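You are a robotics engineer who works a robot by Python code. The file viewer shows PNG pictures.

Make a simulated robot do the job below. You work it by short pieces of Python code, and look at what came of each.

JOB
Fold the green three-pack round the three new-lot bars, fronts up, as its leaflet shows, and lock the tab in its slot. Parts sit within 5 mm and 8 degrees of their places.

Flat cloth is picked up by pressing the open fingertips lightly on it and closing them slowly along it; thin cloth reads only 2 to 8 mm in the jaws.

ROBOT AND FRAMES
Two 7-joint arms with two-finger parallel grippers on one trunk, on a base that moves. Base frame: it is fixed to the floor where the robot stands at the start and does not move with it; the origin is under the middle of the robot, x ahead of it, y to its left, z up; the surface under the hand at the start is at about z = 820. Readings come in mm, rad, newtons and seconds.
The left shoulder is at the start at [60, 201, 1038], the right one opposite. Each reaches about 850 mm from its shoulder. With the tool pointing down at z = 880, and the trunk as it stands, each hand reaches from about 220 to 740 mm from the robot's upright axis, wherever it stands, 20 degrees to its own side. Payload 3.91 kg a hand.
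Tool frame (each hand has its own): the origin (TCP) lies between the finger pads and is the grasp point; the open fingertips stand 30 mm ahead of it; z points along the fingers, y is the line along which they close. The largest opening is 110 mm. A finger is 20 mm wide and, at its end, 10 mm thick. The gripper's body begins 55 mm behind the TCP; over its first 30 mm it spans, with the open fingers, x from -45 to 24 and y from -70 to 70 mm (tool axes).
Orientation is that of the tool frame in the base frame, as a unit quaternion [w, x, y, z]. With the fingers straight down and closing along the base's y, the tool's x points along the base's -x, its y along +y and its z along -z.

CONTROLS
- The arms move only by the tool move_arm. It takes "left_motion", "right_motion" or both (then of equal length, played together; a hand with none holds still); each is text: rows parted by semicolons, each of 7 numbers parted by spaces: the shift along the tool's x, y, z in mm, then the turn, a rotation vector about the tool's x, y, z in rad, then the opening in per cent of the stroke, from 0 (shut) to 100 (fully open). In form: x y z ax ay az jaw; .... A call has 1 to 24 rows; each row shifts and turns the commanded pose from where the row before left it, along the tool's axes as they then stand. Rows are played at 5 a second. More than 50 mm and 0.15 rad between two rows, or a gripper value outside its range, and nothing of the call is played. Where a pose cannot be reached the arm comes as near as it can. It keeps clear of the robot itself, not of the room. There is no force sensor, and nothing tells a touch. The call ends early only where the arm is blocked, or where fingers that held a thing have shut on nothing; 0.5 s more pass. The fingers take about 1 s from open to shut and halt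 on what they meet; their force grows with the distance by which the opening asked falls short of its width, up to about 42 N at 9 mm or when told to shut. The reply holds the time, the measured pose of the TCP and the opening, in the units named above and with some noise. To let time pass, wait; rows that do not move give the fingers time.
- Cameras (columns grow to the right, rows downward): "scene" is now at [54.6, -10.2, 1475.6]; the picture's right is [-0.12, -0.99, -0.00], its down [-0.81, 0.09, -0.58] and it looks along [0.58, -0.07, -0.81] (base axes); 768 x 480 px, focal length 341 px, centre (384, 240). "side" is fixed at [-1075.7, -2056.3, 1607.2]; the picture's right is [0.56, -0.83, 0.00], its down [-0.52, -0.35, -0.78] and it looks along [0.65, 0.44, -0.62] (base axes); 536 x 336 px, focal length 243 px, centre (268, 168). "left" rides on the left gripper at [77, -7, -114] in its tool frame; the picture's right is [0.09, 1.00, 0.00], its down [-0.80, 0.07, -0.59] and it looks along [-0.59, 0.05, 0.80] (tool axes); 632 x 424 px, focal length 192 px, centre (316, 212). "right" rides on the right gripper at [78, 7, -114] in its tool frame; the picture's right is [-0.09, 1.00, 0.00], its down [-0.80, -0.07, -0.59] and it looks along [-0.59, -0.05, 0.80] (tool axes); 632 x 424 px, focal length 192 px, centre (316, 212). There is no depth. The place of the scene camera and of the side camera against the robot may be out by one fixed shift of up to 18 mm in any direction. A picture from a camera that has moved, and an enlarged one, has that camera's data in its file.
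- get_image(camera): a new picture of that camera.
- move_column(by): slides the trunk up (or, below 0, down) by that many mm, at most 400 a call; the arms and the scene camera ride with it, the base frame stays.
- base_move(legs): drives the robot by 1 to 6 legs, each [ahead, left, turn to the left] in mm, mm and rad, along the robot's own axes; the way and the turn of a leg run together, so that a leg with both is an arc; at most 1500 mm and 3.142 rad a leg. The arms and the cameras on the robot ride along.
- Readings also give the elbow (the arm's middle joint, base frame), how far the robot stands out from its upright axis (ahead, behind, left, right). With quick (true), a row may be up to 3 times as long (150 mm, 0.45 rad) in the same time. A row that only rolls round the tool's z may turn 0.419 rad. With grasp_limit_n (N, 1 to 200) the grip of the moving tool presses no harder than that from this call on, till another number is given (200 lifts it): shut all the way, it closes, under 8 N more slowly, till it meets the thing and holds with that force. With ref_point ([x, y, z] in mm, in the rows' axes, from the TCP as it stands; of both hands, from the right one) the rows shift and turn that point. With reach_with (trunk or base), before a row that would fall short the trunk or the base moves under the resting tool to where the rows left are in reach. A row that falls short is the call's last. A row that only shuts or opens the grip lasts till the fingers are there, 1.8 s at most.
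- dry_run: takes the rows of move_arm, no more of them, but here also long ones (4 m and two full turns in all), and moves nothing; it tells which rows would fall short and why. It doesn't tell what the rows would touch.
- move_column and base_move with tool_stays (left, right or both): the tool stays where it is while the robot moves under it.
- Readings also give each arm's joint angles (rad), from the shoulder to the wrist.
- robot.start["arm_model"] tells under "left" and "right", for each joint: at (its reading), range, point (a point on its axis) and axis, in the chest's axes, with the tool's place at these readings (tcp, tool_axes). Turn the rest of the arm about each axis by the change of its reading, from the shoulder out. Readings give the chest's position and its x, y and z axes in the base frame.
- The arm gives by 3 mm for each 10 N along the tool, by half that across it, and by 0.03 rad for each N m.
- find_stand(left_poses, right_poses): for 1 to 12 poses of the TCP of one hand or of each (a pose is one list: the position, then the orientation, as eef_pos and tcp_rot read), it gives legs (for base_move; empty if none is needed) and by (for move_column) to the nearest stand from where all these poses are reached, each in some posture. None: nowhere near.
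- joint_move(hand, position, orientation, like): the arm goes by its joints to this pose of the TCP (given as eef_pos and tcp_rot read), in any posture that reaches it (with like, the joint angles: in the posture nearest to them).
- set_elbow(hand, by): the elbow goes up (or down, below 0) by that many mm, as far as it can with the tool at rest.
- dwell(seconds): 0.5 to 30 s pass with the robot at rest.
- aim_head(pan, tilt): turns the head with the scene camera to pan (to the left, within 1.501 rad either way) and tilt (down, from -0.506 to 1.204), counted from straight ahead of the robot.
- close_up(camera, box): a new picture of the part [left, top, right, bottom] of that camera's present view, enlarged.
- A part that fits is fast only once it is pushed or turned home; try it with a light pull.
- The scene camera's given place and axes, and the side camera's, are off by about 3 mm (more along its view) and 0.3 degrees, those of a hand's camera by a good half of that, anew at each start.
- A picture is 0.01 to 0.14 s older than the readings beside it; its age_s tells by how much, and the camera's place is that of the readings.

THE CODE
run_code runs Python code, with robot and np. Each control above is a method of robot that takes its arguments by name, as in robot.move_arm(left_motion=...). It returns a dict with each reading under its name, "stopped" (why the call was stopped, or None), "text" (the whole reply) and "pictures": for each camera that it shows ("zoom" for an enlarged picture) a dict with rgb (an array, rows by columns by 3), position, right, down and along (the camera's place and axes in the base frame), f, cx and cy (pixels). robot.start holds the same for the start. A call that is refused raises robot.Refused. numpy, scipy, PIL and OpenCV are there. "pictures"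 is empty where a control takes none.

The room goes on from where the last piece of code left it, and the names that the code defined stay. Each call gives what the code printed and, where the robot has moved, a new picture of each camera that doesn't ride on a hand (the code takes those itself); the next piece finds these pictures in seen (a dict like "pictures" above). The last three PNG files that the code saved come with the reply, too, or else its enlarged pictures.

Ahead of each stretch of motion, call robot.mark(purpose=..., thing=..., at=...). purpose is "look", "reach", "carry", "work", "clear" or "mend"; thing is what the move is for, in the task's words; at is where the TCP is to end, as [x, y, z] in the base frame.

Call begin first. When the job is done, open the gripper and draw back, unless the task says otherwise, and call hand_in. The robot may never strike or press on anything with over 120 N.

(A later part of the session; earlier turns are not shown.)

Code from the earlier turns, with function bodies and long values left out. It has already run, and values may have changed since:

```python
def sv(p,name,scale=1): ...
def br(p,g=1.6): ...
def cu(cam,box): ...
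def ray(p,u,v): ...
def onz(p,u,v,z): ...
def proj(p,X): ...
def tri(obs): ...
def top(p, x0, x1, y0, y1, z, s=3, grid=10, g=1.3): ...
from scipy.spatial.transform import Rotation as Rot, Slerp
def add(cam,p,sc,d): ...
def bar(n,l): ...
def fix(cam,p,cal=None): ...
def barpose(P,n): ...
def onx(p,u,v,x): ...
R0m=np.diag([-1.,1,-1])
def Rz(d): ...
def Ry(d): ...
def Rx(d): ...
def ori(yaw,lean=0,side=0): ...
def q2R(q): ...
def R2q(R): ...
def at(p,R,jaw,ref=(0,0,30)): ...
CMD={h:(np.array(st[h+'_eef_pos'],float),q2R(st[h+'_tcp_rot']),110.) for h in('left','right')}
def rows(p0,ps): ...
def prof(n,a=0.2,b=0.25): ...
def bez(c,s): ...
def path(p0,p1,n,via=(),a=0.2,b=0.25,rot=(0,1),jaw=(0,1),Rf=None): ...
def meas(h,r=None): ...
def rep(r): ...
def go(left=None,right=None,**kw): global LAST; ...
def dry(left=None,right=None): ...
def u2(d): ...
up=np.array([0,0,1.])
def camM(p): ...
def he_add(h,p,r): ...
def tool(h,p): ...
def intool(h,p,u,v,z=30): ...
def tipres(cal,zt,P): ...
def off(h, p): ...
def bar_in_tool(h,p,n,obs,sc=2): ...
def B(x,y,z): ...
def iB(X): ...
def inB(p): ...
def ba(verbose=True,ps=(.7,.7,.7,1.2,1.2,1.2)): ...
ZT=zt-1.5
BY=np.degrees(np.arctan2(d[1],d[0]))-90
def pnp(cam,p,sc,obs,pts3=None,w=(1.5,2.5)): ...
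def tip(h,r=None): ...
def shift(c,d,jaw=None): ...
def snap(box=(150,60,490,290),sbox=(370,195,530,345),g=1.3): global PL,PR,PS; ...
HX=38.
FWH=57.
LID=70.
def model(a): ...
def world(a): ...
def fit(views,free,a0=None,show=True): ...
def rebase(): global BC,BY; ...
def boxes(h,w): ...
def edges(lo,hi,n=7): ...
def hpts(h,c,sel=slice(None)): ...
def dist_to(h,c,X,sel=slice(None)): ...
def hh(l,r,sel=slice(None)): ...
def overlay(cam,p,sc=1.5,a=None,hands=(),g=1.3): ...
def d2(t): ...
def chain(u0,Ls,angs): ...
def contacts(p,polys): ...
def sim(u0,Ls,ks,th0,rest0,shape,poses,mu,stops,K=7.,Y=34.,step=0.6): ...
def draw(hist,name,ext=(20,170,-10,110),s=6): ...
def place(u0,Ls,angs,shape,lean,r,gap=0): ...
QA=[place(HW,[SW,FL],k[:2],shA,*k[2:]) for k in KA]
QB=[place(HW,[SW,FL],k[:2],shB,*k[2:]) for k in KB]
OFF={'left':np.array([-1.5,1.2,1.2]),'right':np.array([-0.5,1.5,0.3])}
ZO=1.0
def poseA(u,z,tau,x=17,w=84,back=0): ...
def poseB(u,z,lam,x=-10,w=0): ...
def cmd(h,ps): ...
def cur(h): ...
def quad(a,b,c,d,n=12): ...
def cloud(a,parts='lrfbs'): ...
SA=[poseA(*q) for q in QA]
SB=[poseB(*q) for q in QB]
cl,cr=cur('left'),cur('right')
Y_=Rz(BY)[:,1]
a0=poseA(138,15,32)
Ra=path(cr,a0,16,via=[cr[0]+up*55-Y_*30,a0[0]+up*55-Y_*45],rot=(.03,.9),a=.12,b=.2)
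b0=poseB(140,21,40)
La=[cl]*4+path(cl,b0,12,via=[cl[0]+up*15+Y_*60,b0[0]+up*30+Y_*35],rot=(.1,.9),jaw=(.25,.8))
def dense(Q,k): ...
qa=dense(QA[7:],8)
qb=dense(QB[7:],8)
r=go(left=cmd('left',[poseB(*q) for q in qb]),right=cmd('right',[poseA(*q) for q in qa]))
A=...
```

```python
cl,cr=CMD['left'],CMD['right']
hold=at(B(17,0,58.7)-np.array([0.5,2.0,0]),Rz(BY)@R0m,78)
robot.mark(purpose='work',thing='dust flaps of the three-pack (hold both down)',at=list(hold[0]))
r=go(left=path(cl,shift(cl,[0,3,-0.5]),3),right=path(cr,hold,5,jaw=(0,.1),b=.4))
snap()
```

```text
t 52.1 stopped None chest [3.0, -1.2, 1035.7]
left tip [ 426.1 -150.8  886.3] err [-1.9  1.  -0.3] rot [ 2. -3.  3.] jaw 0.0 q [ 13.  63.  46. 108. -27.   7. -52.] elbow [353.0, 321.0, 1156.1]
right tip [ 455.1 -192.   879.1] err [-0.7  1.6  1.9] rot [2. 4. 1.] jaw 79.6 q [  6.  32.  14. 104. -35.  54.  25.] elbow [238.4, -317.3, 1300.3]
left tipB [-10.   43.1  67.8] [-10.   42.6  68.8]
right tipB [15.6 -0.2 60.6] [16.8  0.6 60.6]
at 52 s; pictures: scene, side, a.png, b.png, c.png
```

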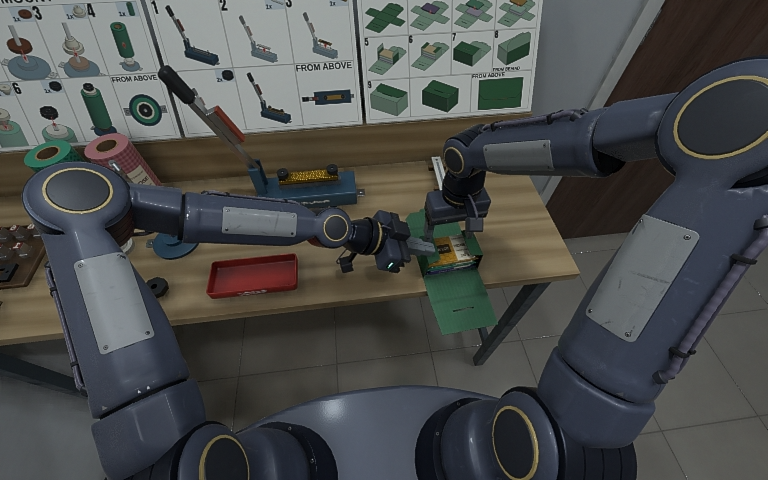

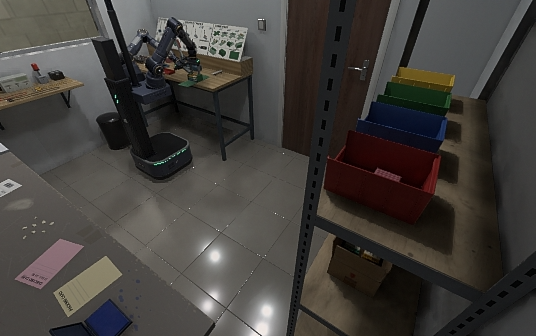

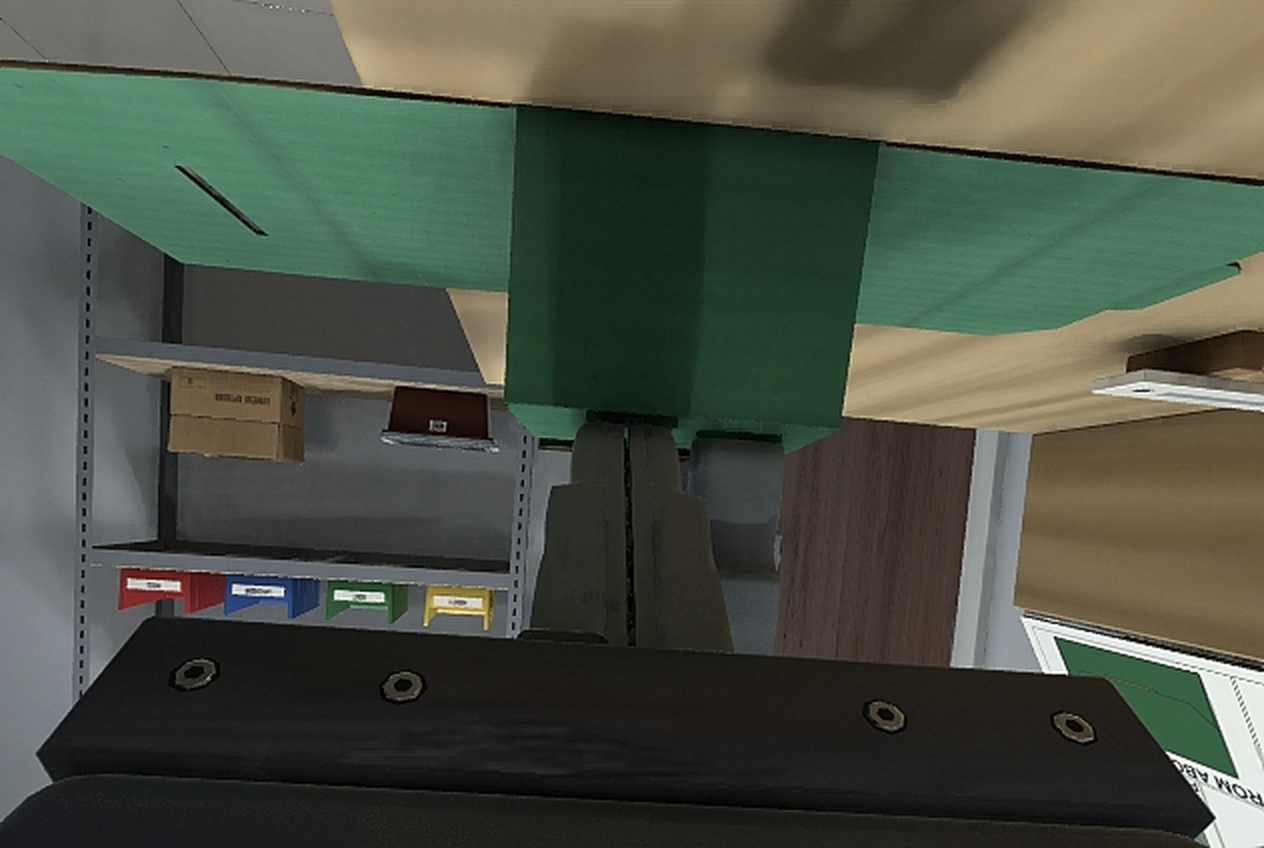

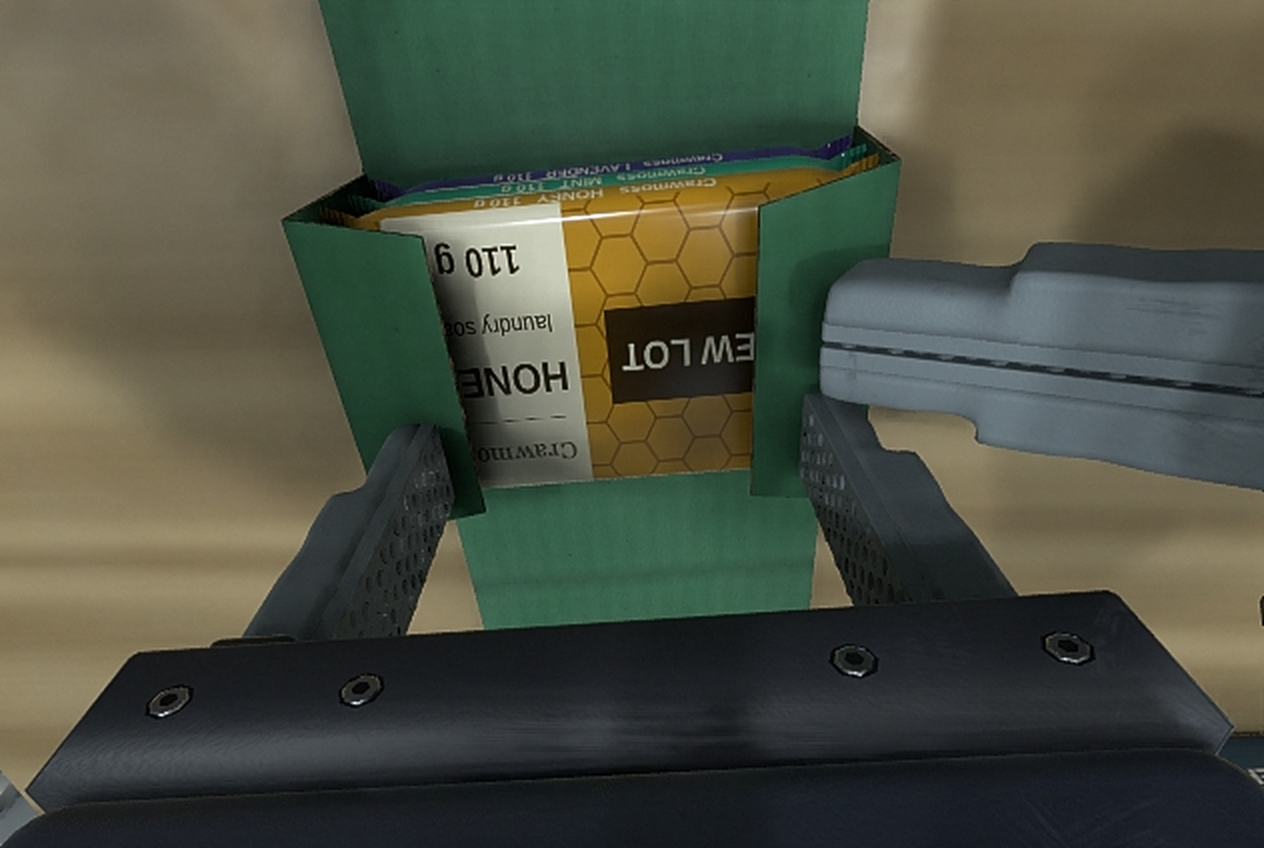

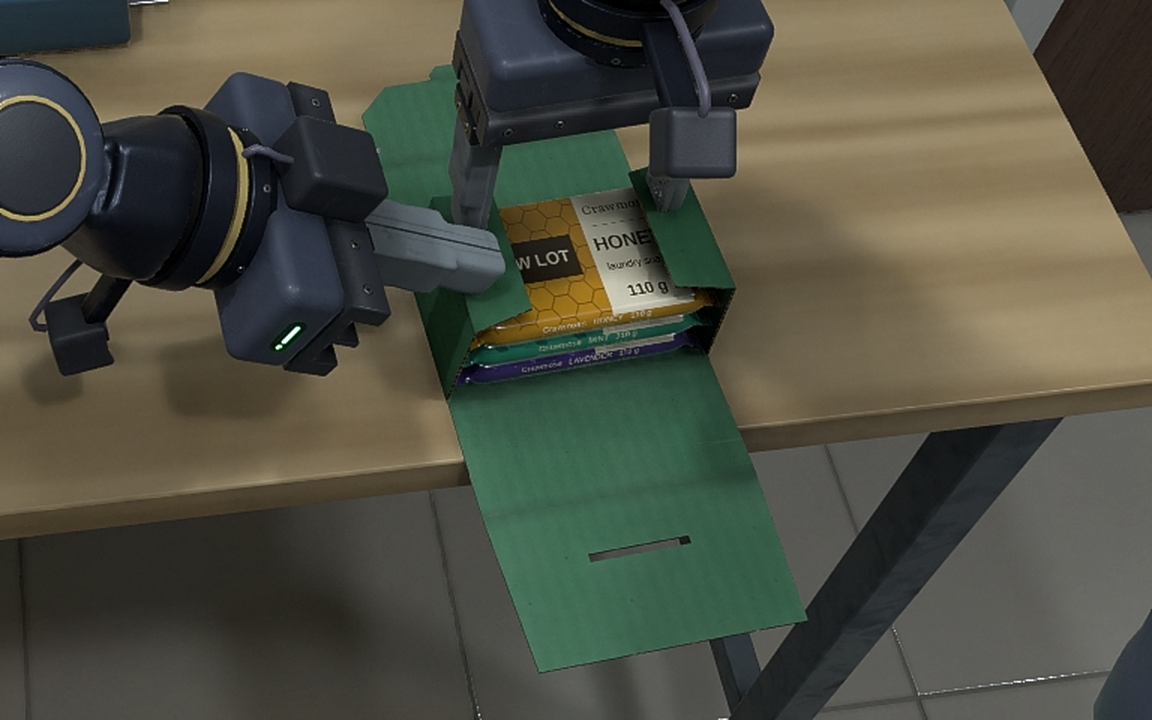

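```python
A=fit([('right',PR,2,{'flapL_F':(759,207),'flapL_B':(751,495),'wallL_F':(901,160),'baseFL':(857,126),'baseFR':(363,174),'wallR_F':(283,219),'flapR_F':(421,237),'flapR_B':(485,512)}),
('scene',PS,1.5,{'flapL_F':(530,310),'wallL_F':(475,334),'baseFL':(447,399),'flapR_F':(674,286),'wallR_F':(735,288),'baseFR':(709,354),'flapR_B':(628,172),'lid_L':(539,672),'lid_R':(807,620),'topL1':(387,86)})],['lw','rw','lf','rf','x','y','yaw'])
rebase()
def fingerpts(w=0):
    o=[]
    for s in(1,-1):
        prof_=[(0,30),(5.5,30),(8,28.8),(9.6,26),(10,22),(10,6),(11,4),(14.5,3),(15,-10),(16,-30),(16,-50)]
        for (y0,z0),(y1,z1) in zip(prof_[:-1],prof_[1:]):
            for t in np.linspace(0,1,8):
                for x in(-10,-5,0,5,10): o.append((x,s*(w/2+y0+(y1-y0)*t),z0+(z1-z0)*t))
    return np.array(o)
FP=fingerpts()
def lidpose(fw,lid,lam,yaw,s,y,gap=0):
    # left fingertip's lower rear corner at distance s along the lid from its crease, at y; pushed out till it just touches
    p,t=chain(HX,[FWH,LID],[fw,lid]);e2=d2(t);e=np.array([-e2[0],0,e2[1]]);n=np.array([-e2[1],0,-e2[0]]);h=np.array([-p[1][0],0,p[1][1]])
    Rm=ori(-90+yaw,lam);X=(FP-np.array([10,6,30]))@Rm.T+h+e*s+np.array([0,y,0])
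    k=(X[:,1]<61)&((X-h)@e>(-57 if lid<15 else 0));o=0.75-((X[k]-h)@n).min()+gap
    c=h+e*s+np.array([0,y,0])+n*o;j=np.argmin((X[k]-h)@n)
    print((fw,lid),'corner',c.round(1),'contact s %.0f y %.0f'%((X[k][j]-h)@e,X[k][j][1]))
    return at(B(*(c+up*ZO)),Rz(BY)@Rm,0,(10,6,30))
KL=[(0,0,40,4,14,52,7),(2,1,40,4,14,52),(14,6,42,4,13,51),(27,8,44,5,12,49),(40,8,47,6,11,46),(53,8,50,7,11,42),(66,8,53,8,12,37),(78,8,56,9,13,32),(87,9,58,10,14,28),(90,18,60,10,15,25),(90,30,60,10,15.5,24),(90,42,60,10,16,24),(90,52,60,10,16,24)]
SL=[lidpose(*k) for k in KL];SL2=[lidpose(90,l,60,10,16,24) for l in(62,72,82,90)]
OFF['left']=np.array([-1.8,1.2,0.3]);cl=cur('left')
La=path(cl,SL[0],13,via=[cl[0]+up*40+Y_*20,SL[0][0]+up*110+Y_*60,SL[0][0]-up*5+Y_*60],rot=(.1,.75),a=.2,b=.2)
cr=CMD['right'];piv=cr[0]+cr[1]@np.array([-10,0,30])
back=at(piv+Y_*2.2,Rz(BY)@Ry(24)@R0m,78,(-10,0,30))
Rb=[cr]*2+[at(piv+Y_*2.2*s,Rz(BY)@Ry(24*s)@R0m,78,(-10,0,30)) for s in prof(11)]
X=cloud(A)
print([round(dist_to('left',p,X)) for p in La])
def tabl(h,p):
    Z=hpts(h,p);return round(np.hypot(np.maximum(0,366-Z[:,0]),np.maximum(0,Z[:,2]-ZT)).min())
print('table',[tabl('left',p) for p in La+SL+SL2],'xmin',min(hpts('left',p)[:,0].min() for p in La+SL))
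print('hh',[round(hh(l,r)) for l,r in zip(La+SL+SL2,Rb+[back]*20)])
for l in(45,52,58,64): print(l,dist_to('right',back,cloud(dict(A,fw=90,lid=l),'f')).round(1))
dry(left=(La+SL+SL2)[1::2],right=(Rb+[back]*17)[1::2]);print(rows(cl,La+SL)[1])
```

```text
rms 0.27 lw=97.3(0.4) rw=91.6(0.5) lf=77.3(2.1) rf=85.0(1.9) x=0.9(0.7) y=0.8(0.8) yaw=0.1(0.1)
BC [ 440.3 -192.1  818.5] 4.59
(0, 0) corner [-109.    52.   -50.5] contact s 36 y 61
(2, 1) corner [-111.2   52.   -39.5] contact s 38 y 61
(14, 6) corner [-119.3   51.   -18.8] contact s 19 y 60
(27, 8) corner [-120.4   49.     2.4] contact s 28 y 61
(40, 8) corner [-113.3   46.    23.7] contact s 35 y 60
(53, 8) corner [-100.9   42.    43. ] contact s 44 y 61
(66, 8) corner [-81.8  37.   59.4] contact s 51 y 60
(78, 8) corner [-60.3  32.   68.8] contact s 44 y 44
(87, 9) corner [-43.2  28.   72. ] contact s 46 y 42
(90, 18) corner [-36.2  25.   72.9] contact s 18 y 29
(90, 30) corner [-32.2  24.   72.3] contact s 19 y 28
(90, 42) corner [-28.5  24.   70.8] contact s 18 y 25
(90, 52) corner [-26.2  24.   68.7] contact s 18 y 25
(90, 62) corner [-24.4  24.   66.2] contact s 18 y 25
(90, 72) corner [-23.   24.   63.4] contact s 18 y 25
(90, 82) corner [-22.3  24.   60.7] contact s 16 y 24
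(90, 90) corner [-22.   24.   58.5] contact s 16 y 24
[6, 13, 19, 23, 26, 35, 39, 24, 16, 20, 16, 9, 5]
table [51, 57, 67, 70, 60, 44, 27, 24, 28, 21, 10, 8, 8, 8, 19, 37, 46, 46, 51, 61, 67, 61, 56, 55, 54, 52, 49, 47, 44, 42] xmin 230.5482287645878
hh [7, 9, 20, 38, 58, 76, 92, 95, 96, 92, 86, 80, 78, 78, 76, 82, 87, 88, 84, 71, 53, 41, 36, 33, 32, 31, 28, 26, 24, 24]
45 12.6
52 4.8
58 0.0
64 0.0
left [48.531  0.11 ]
right [3.142 0.098]
every row is in reach
[np.float64(24.550559209541937), np.float64(0.05519152652812176)]
at 52 s; pictures: scene, side
```

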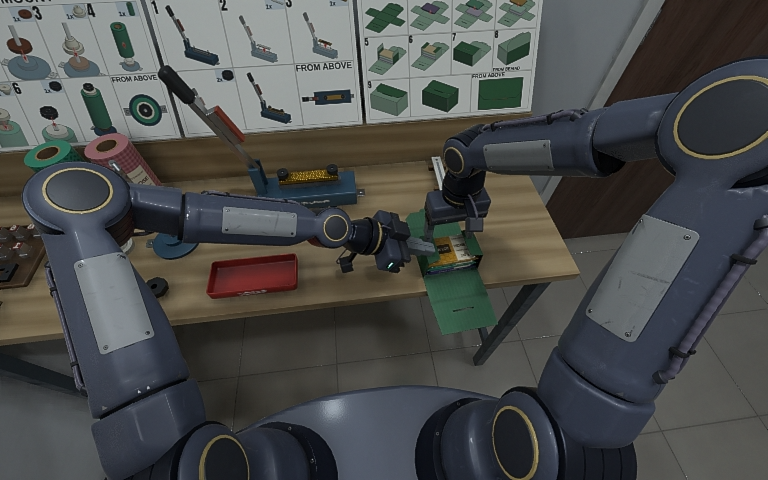

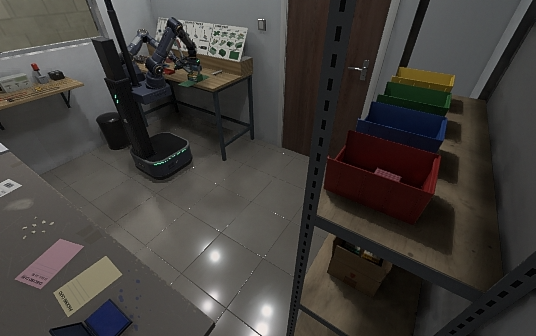

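```python
KL[:5]=[(0,0,40,4,24,56,6),(2,1,40,4,24,55),(14,6,42,4,21,53),(27,8,44,5,17,50),(40,8,47,6,13,46)]
SL=[lidpose(*k) for k in KL]
La=path(cl,SL[0],13,via=[cl[0]+up*40+Y_*20,SL[0][0]+up*110+Y_*60,SL[0][0]-up*3+Y_*60],rot=(.1,.75),a=.2,b=.2)
print([round(dist_to('left',p,X)) for p in La],[tabl('left',p) for p in La+SL])
robot.mark(purpose='reach',thing='underside of the slotted lid',at=list(SL[0][0]))
r=go(left=cmd('left',La),right=Rb)
assert not r['stopped']
snap()
```

```text
(0, 0) corner [-119.    56.   -43.8] contact s 45 y 60
(2, 1) corner [-121.    55.   -34.8] contact s 47 y 60
(14, 6) corner [-126.3   53.   -14.8] contact s 26 y 61
(27, 8) corner [-123.9   50.     6.1] contact s 33 y 60
(40, 8) corner [-114.6   46.    25.2] contact s 37 y 60
(53, 8) corner [-100.9   42.    43. ] contact s 44 y 61
(66, 8) corner [-81.8  37.   59.4] contact s 51 y 60
(78, 8) corner [-60.3  32.   68.8] contact s 44 y 44
(87, 9) corner [-43.2  28.   72. ] contact s 46 y 42
(90, 18) corner [-36.2  25.   72.9] contact s 18 y 29
(90, 30) corner [-32.2  24.   72.3] contact s 19 y 28
(90, 42) corner [-28.5  24.   70.8] contact s 18 y 25
(90, 52) corner [-26.2  24.   68.7] contact s 18 y 25
[6, 13, 20, 25, 31, 42, 45, 31, 19, 19, 15, 8, 5] [51, 57, 68, 72, 63, 49, 36, 34, 39, 28, 17, 15, 15, 15, 24, 42, 50, 48, 51, 61, 67, 61, 56, 55, 54, 52]
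t 55.2 stopped None chest [3.0, -1.6, 1035.8]
left tip [ 313.5 -153.9  783.4] err [-0.7  1.5  1.6] rot [ 1. -3. -1.] jaw 0.0 q [-25.  60.  12. 122. -11. -17. -42.] elbow [329.3, 144.2, 1238.0]
right tip [ 455.8 -190.4  883.2] err [-0.9  1.1  1.9] rot [ 1. -2. -0.] jaw 79.6 q [  4.  46.  14.  81. -26.  83.  18.] elbow [301.7, -295.2, 1251.7]
left tipB [-123.3   48.2  -35.1] [-123.8   48.1  -36.1]
right tipB [15.6  0.5 64.7] [16.   1.7 64.9]
at 55 s; pictures: scene, side, a.png, b.png, c.png
```

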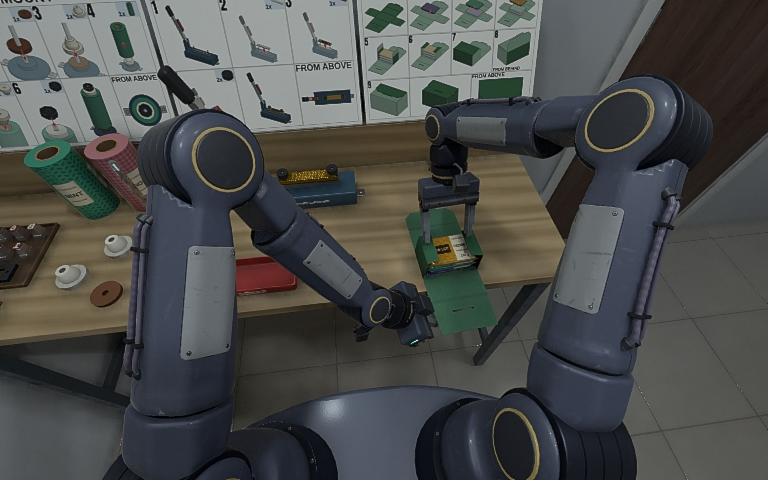

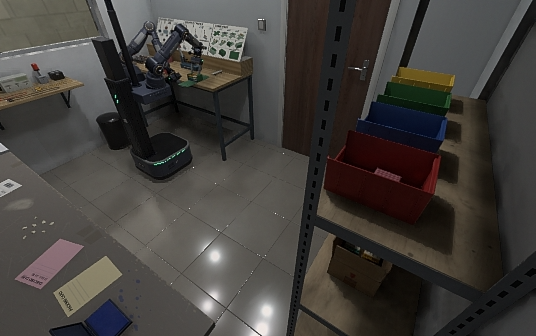

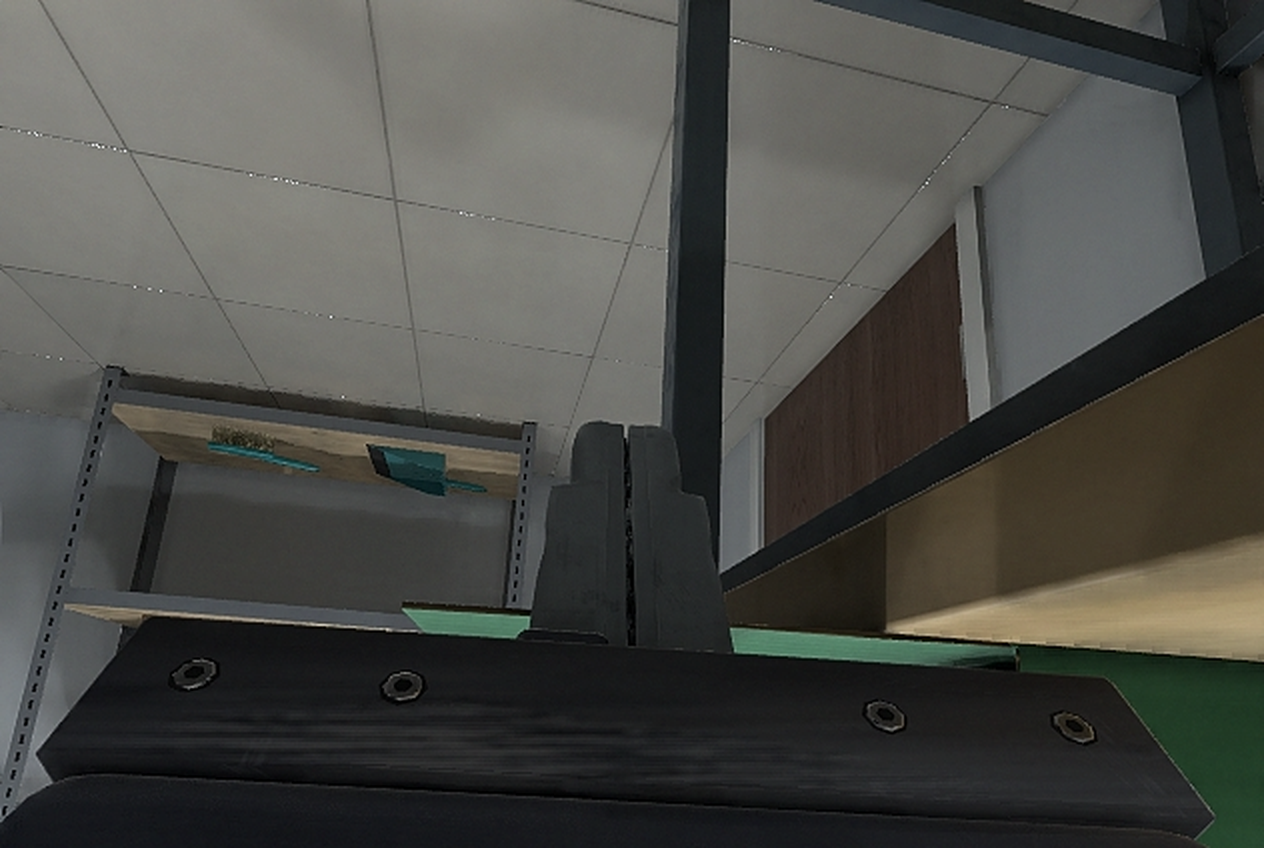

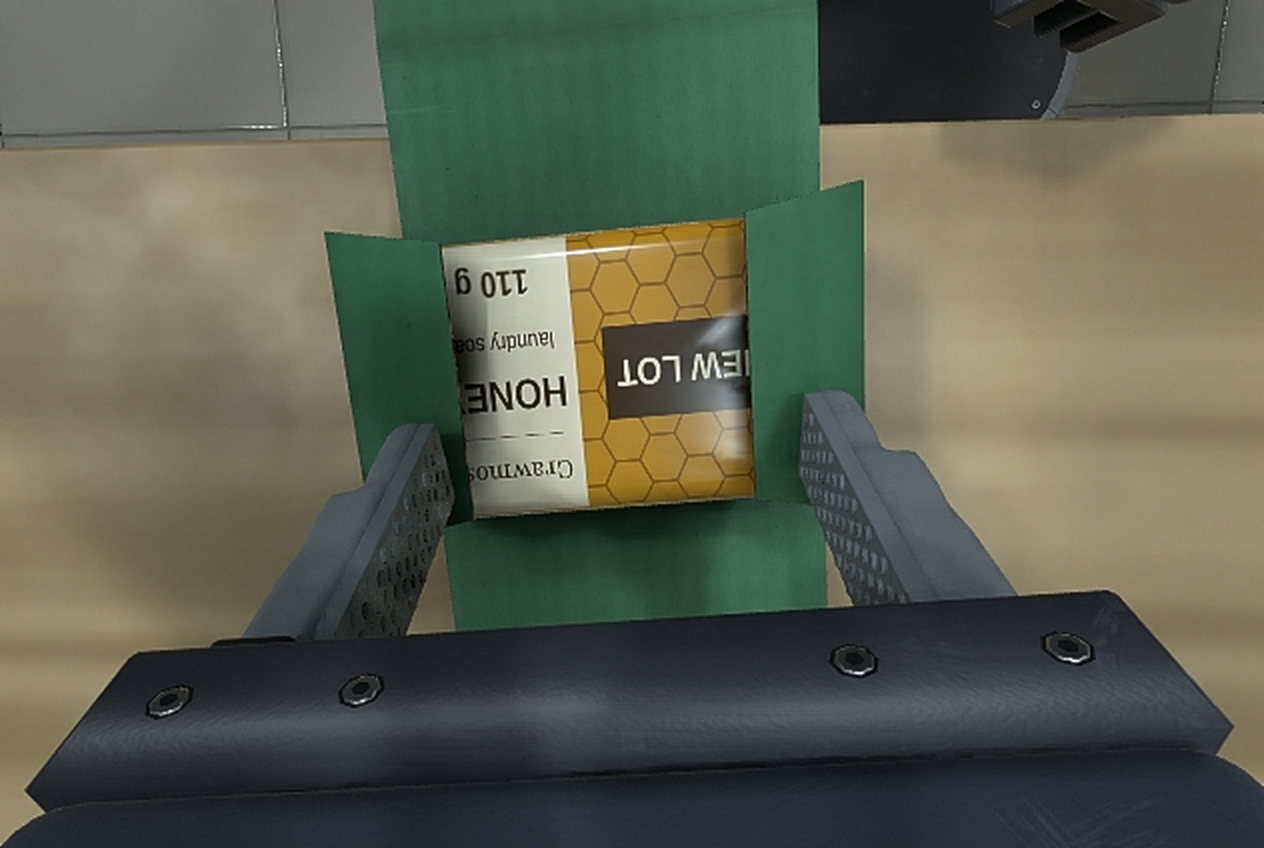

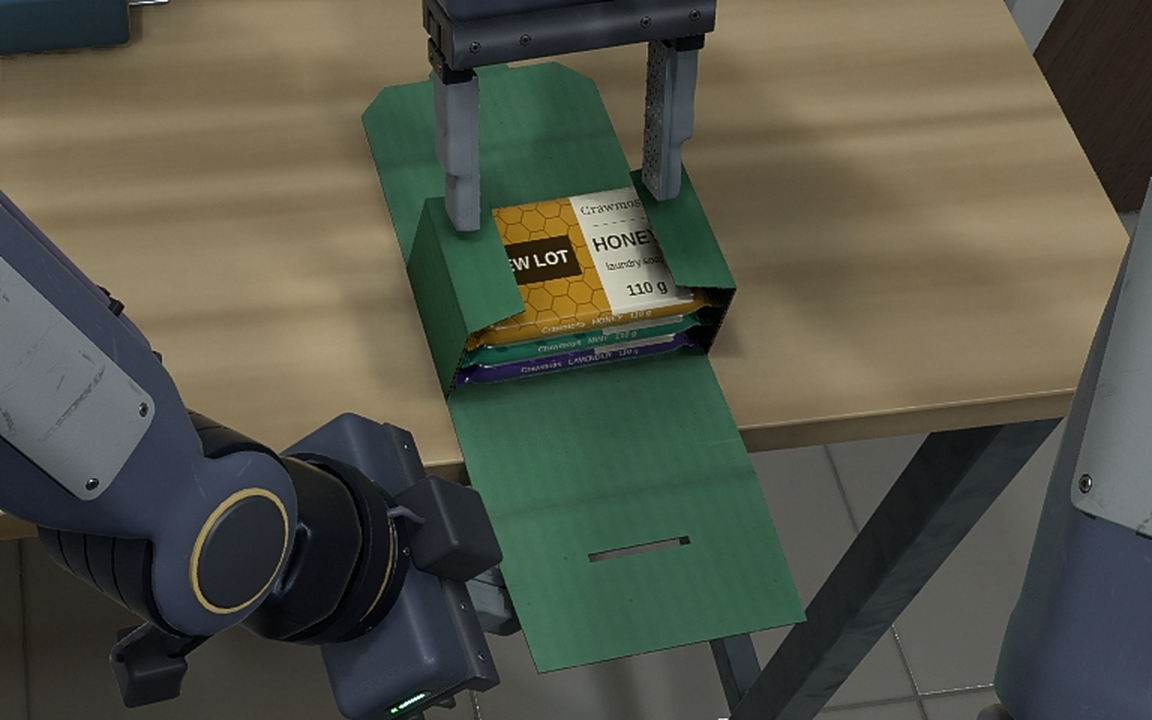

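```python
def mid(a,b,s=.5): return (a[0]*(1-s)+b[0]*s,a[1]@Rot.from_rotvec(Rot.from_matrix(a[1].T@b[1]).as_rotvec()*s).as_matrix(),a[2]*(1-s)+b[2]*s)
def resamp(ps,n):
    out=[]
    for t in np.linspace(0,len(ps)-1,n+1)[1:]:
        i=min(int(t),len(ps)-2);out.append(mid(ps[i],ps[i+1],t-i))
    return out
OFF['left']=np.array([-1.5,1.2,0.5])
robot.mark(purpose='work',thing='front wall and slotted lid (fold up and over)',at=list(SL[-1][0]))
r=go(left=cmd('left',resamp(SL,15)))
snap()
```

```text
t 58.5 stopped None chest [1.5, -0.5, 1036.8]
left tip [ 406.  -177.6  901. ] err [-3.3  0.2  4.5] rot [-1. -6.  1.] jaw 0.0 q [ -2.  55.  33. 116. -24. -14. -37.] elbow [336.8, 257.6, 1223.7]
right tip [ 455.  -189.7  882. ] err [-1.7  1.7  0.8] rot [ 3. -4. -1.] jaw 77.4 q [  4.  46.  14.  81. -26.  83.  18.] elbow [306.1, -296.7, 1252.5]
left tipB [-33.1  17.2  82.4] [-33.8  17.   82.1]
right tipB [14.9  1.3 63.5] [15.7  1.7 63.5]
at 59 s; pictures: scene, side, a.png, b.png, c.png
```

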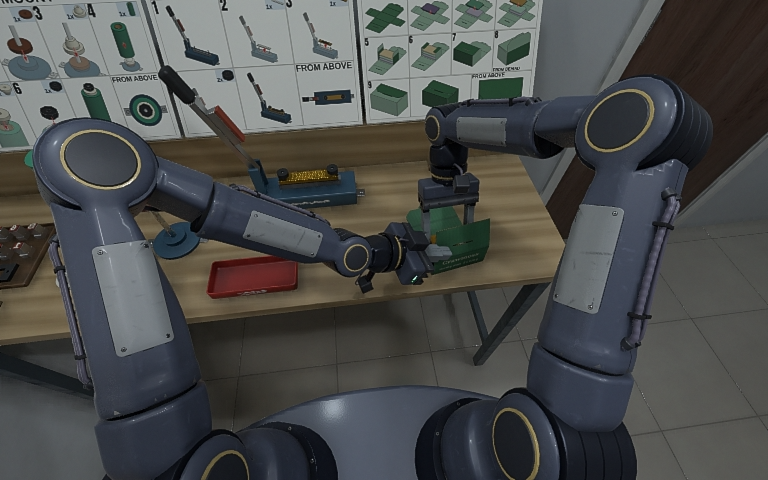

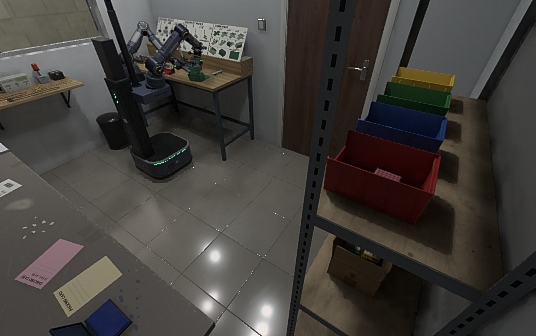

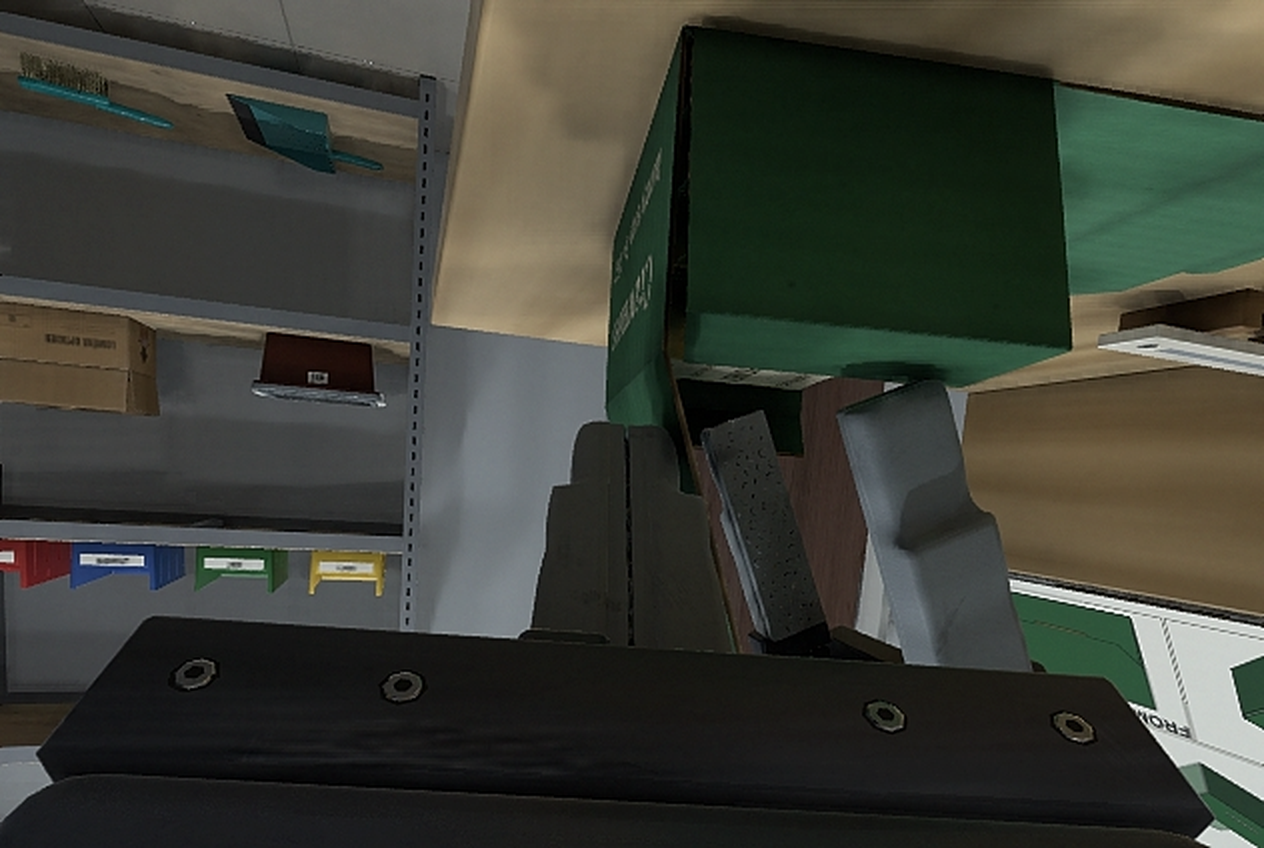

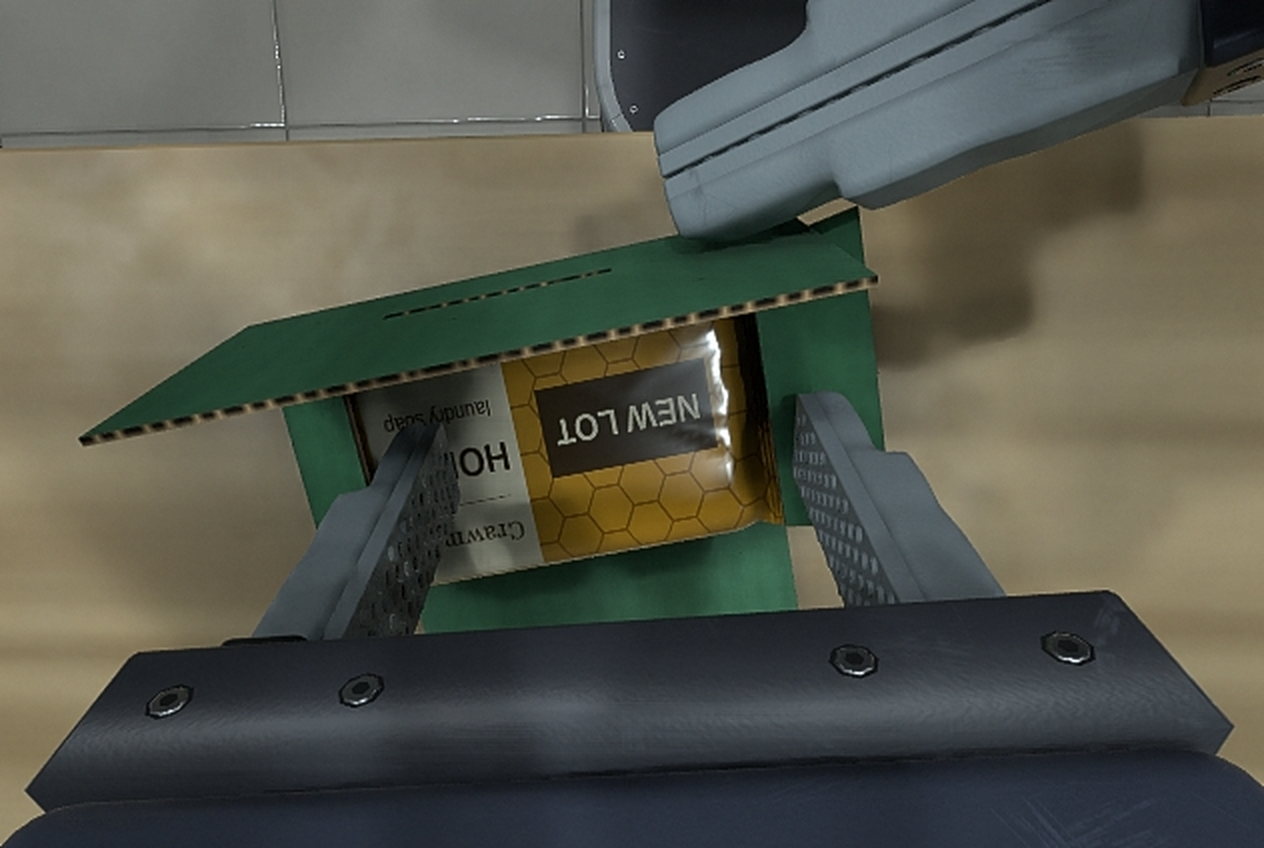

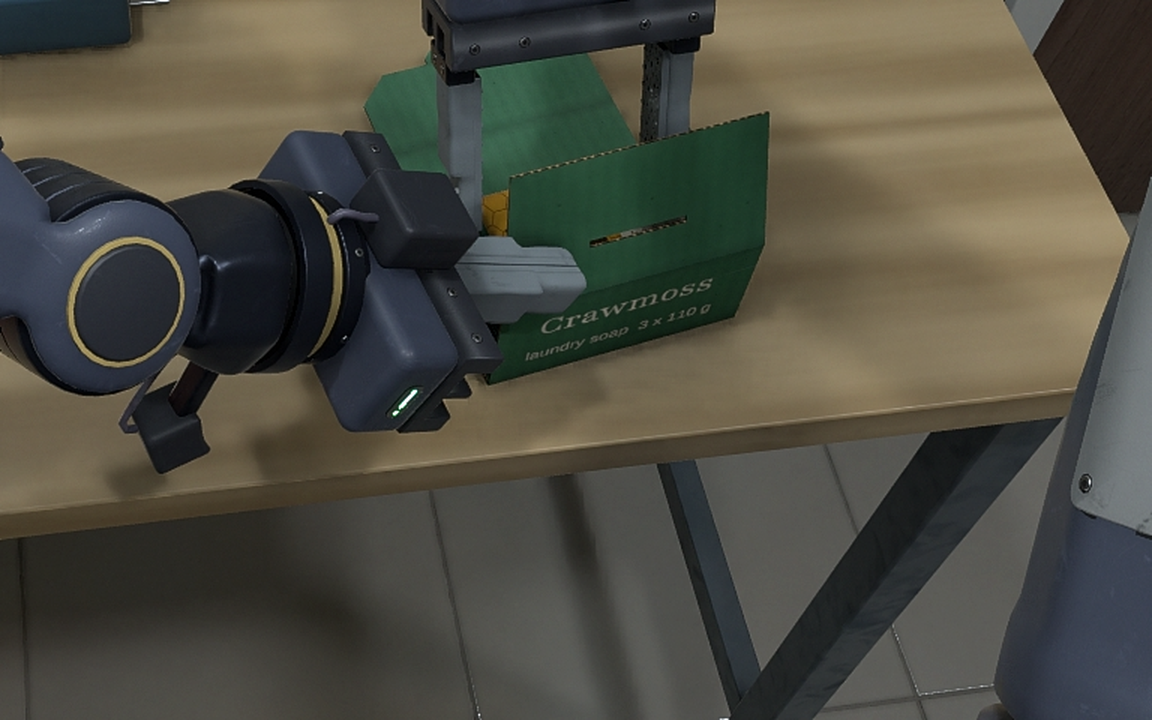

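```python
A0=dict(A)
A.update(fw=90,lid=25,x=10,y=-12,yaw=6,lw=78,lf=100,rw=90,rf=60)
A=fit([('right',PR,2,{'lid_R':(81,441),'lid_L':(878,278),'fw1R':(247,327),'fw1L':(797,217),'wallL_F':(858,207),'flapL_B':(784,526)}),
('scene',PS,1.5,{'lid_L':(509,179),'lid_R':(770,112),'fw1R':(764,245),'fw0R':(735,316),'fw0L':(491,384),'slotL':(590,244),'slotR':(687,218),'topL0':(363,108),'topL1':(383,76)}),
('left',PL,2,{'baseFL':(692,27),'baseBL':(1054,82),'wallL_B':(1071,348),'wallL_F':(686,312),'flapL_F':(683,361),'flapL_B':(958,387),'flapR_B':(803,456)})],['lw','lf','fw','lid','x','y','yaw','rf'])
Z1=cu('right',[160,95,400,256]);Z2=cu('left',[300,55,480,215]);Z3=cu('left',[420,70,560,170])
sv(overlay('right',Z1,2,A),'a.png');sv(overlay('left',Z2,2,A,g=2.2),'b.png');sv(overlay('left',Z3,2,A),'c.png')
```

```text
rms 0.72 lw=74.8(0.4) lf=96.1(1.0) fw=91.3(0.5) lid=17.9(0.7) x=11.3(0.7) y=-16.9(0.8) yaw=6.2(0.1) rf=55.0(2.4)
at 59 s; pictures: a.png, b.png, c.png
```

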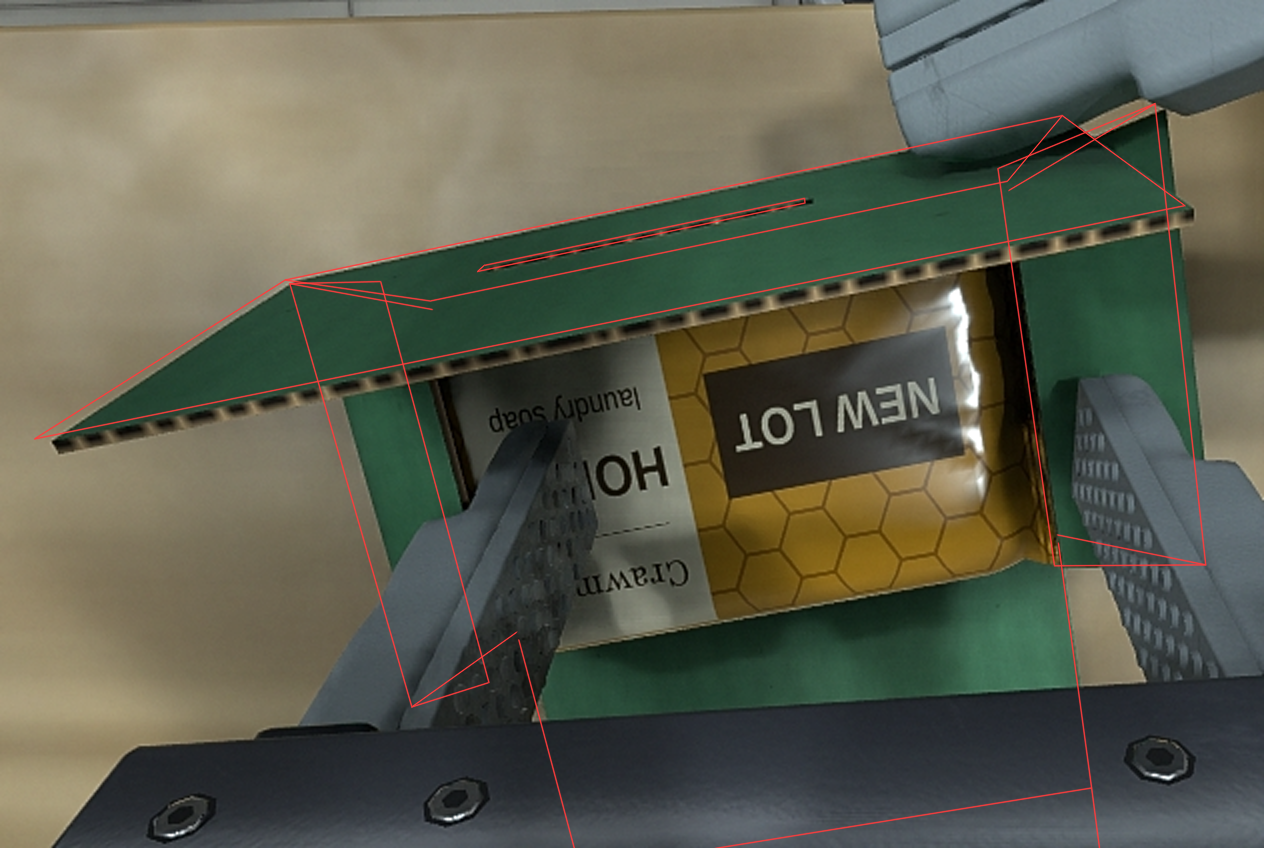

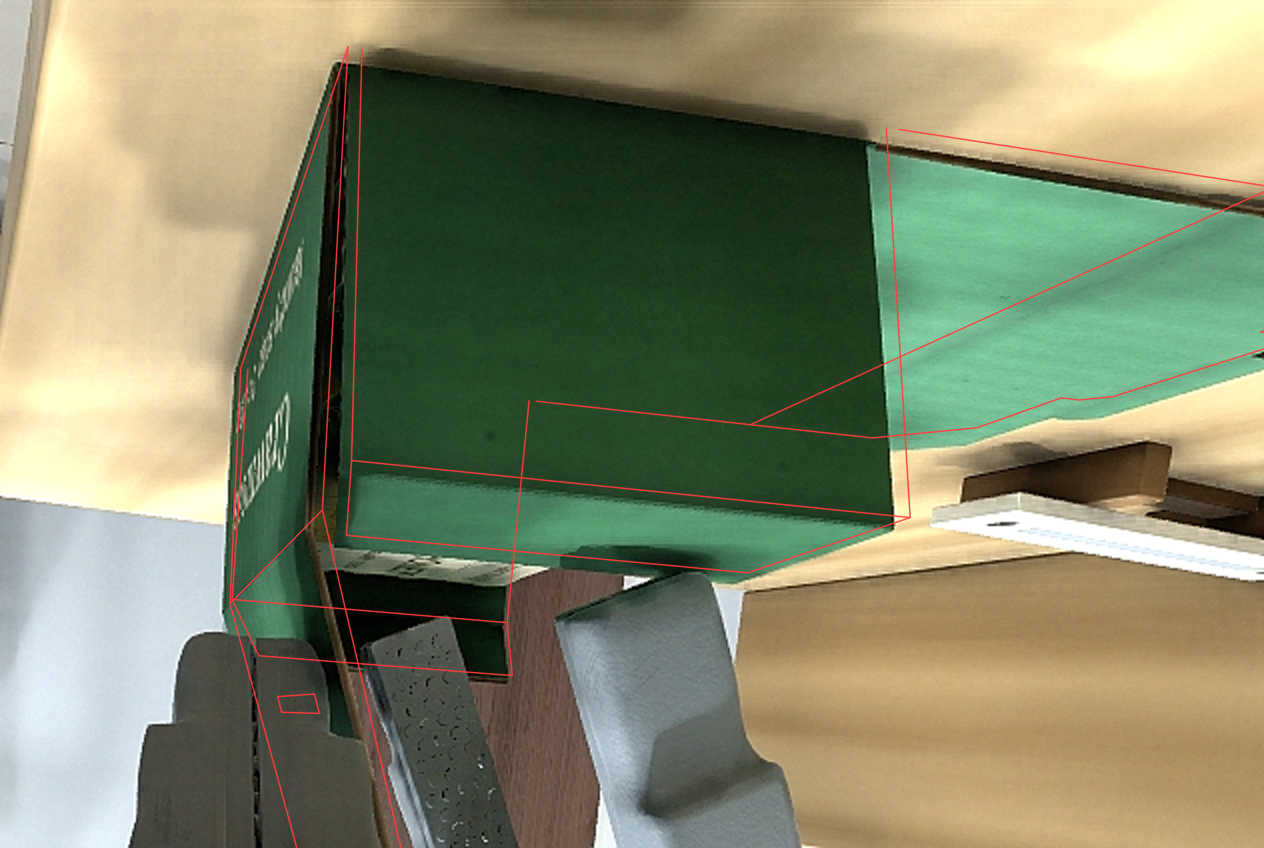

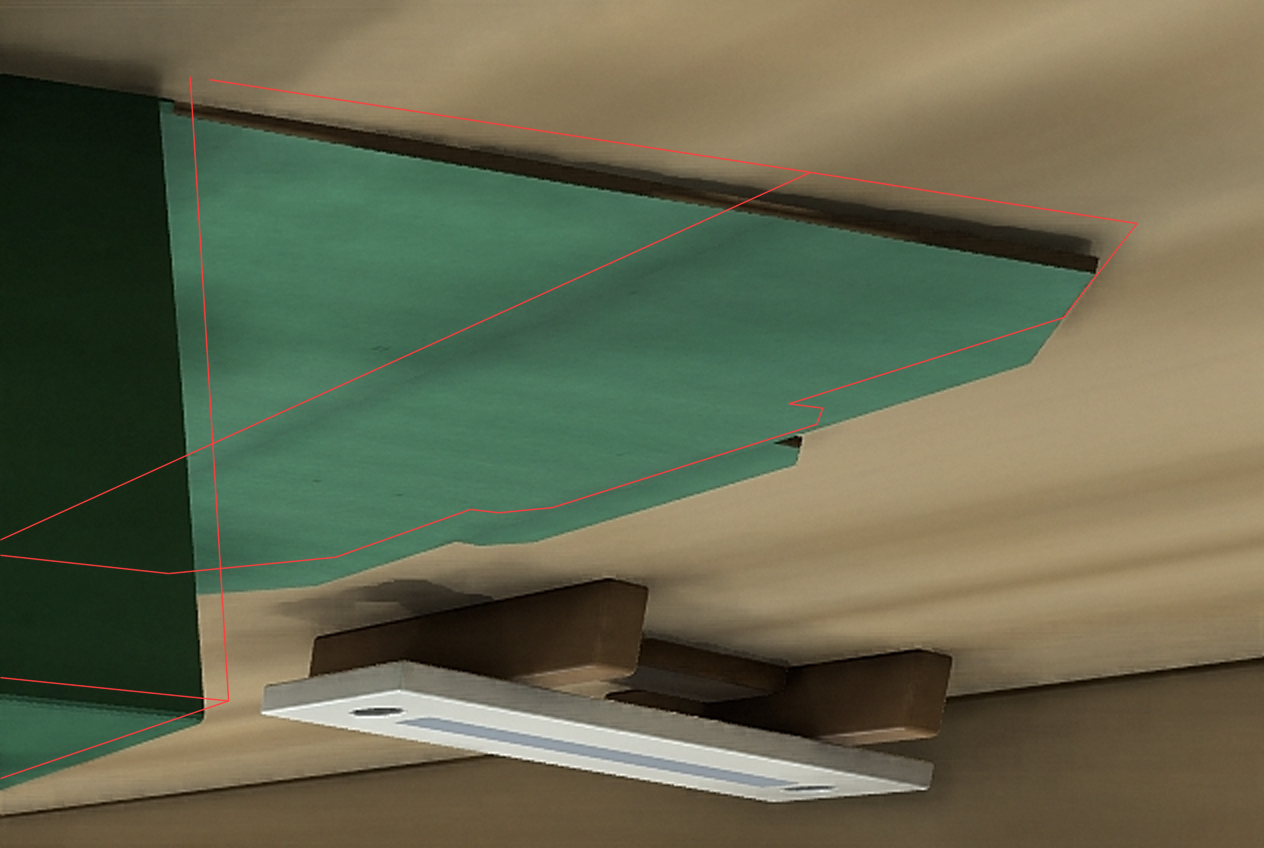

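```python
Z4=cu('side',[186,64,222,88]);sv(br(Z4,1.8),'a.png',2.4)
Z5=cu('scene',[400,145,510,280]);sv(br(Z5,1.4),'b.png',2)
```

```text
at 59 s; pictures: a.png, b.png
```

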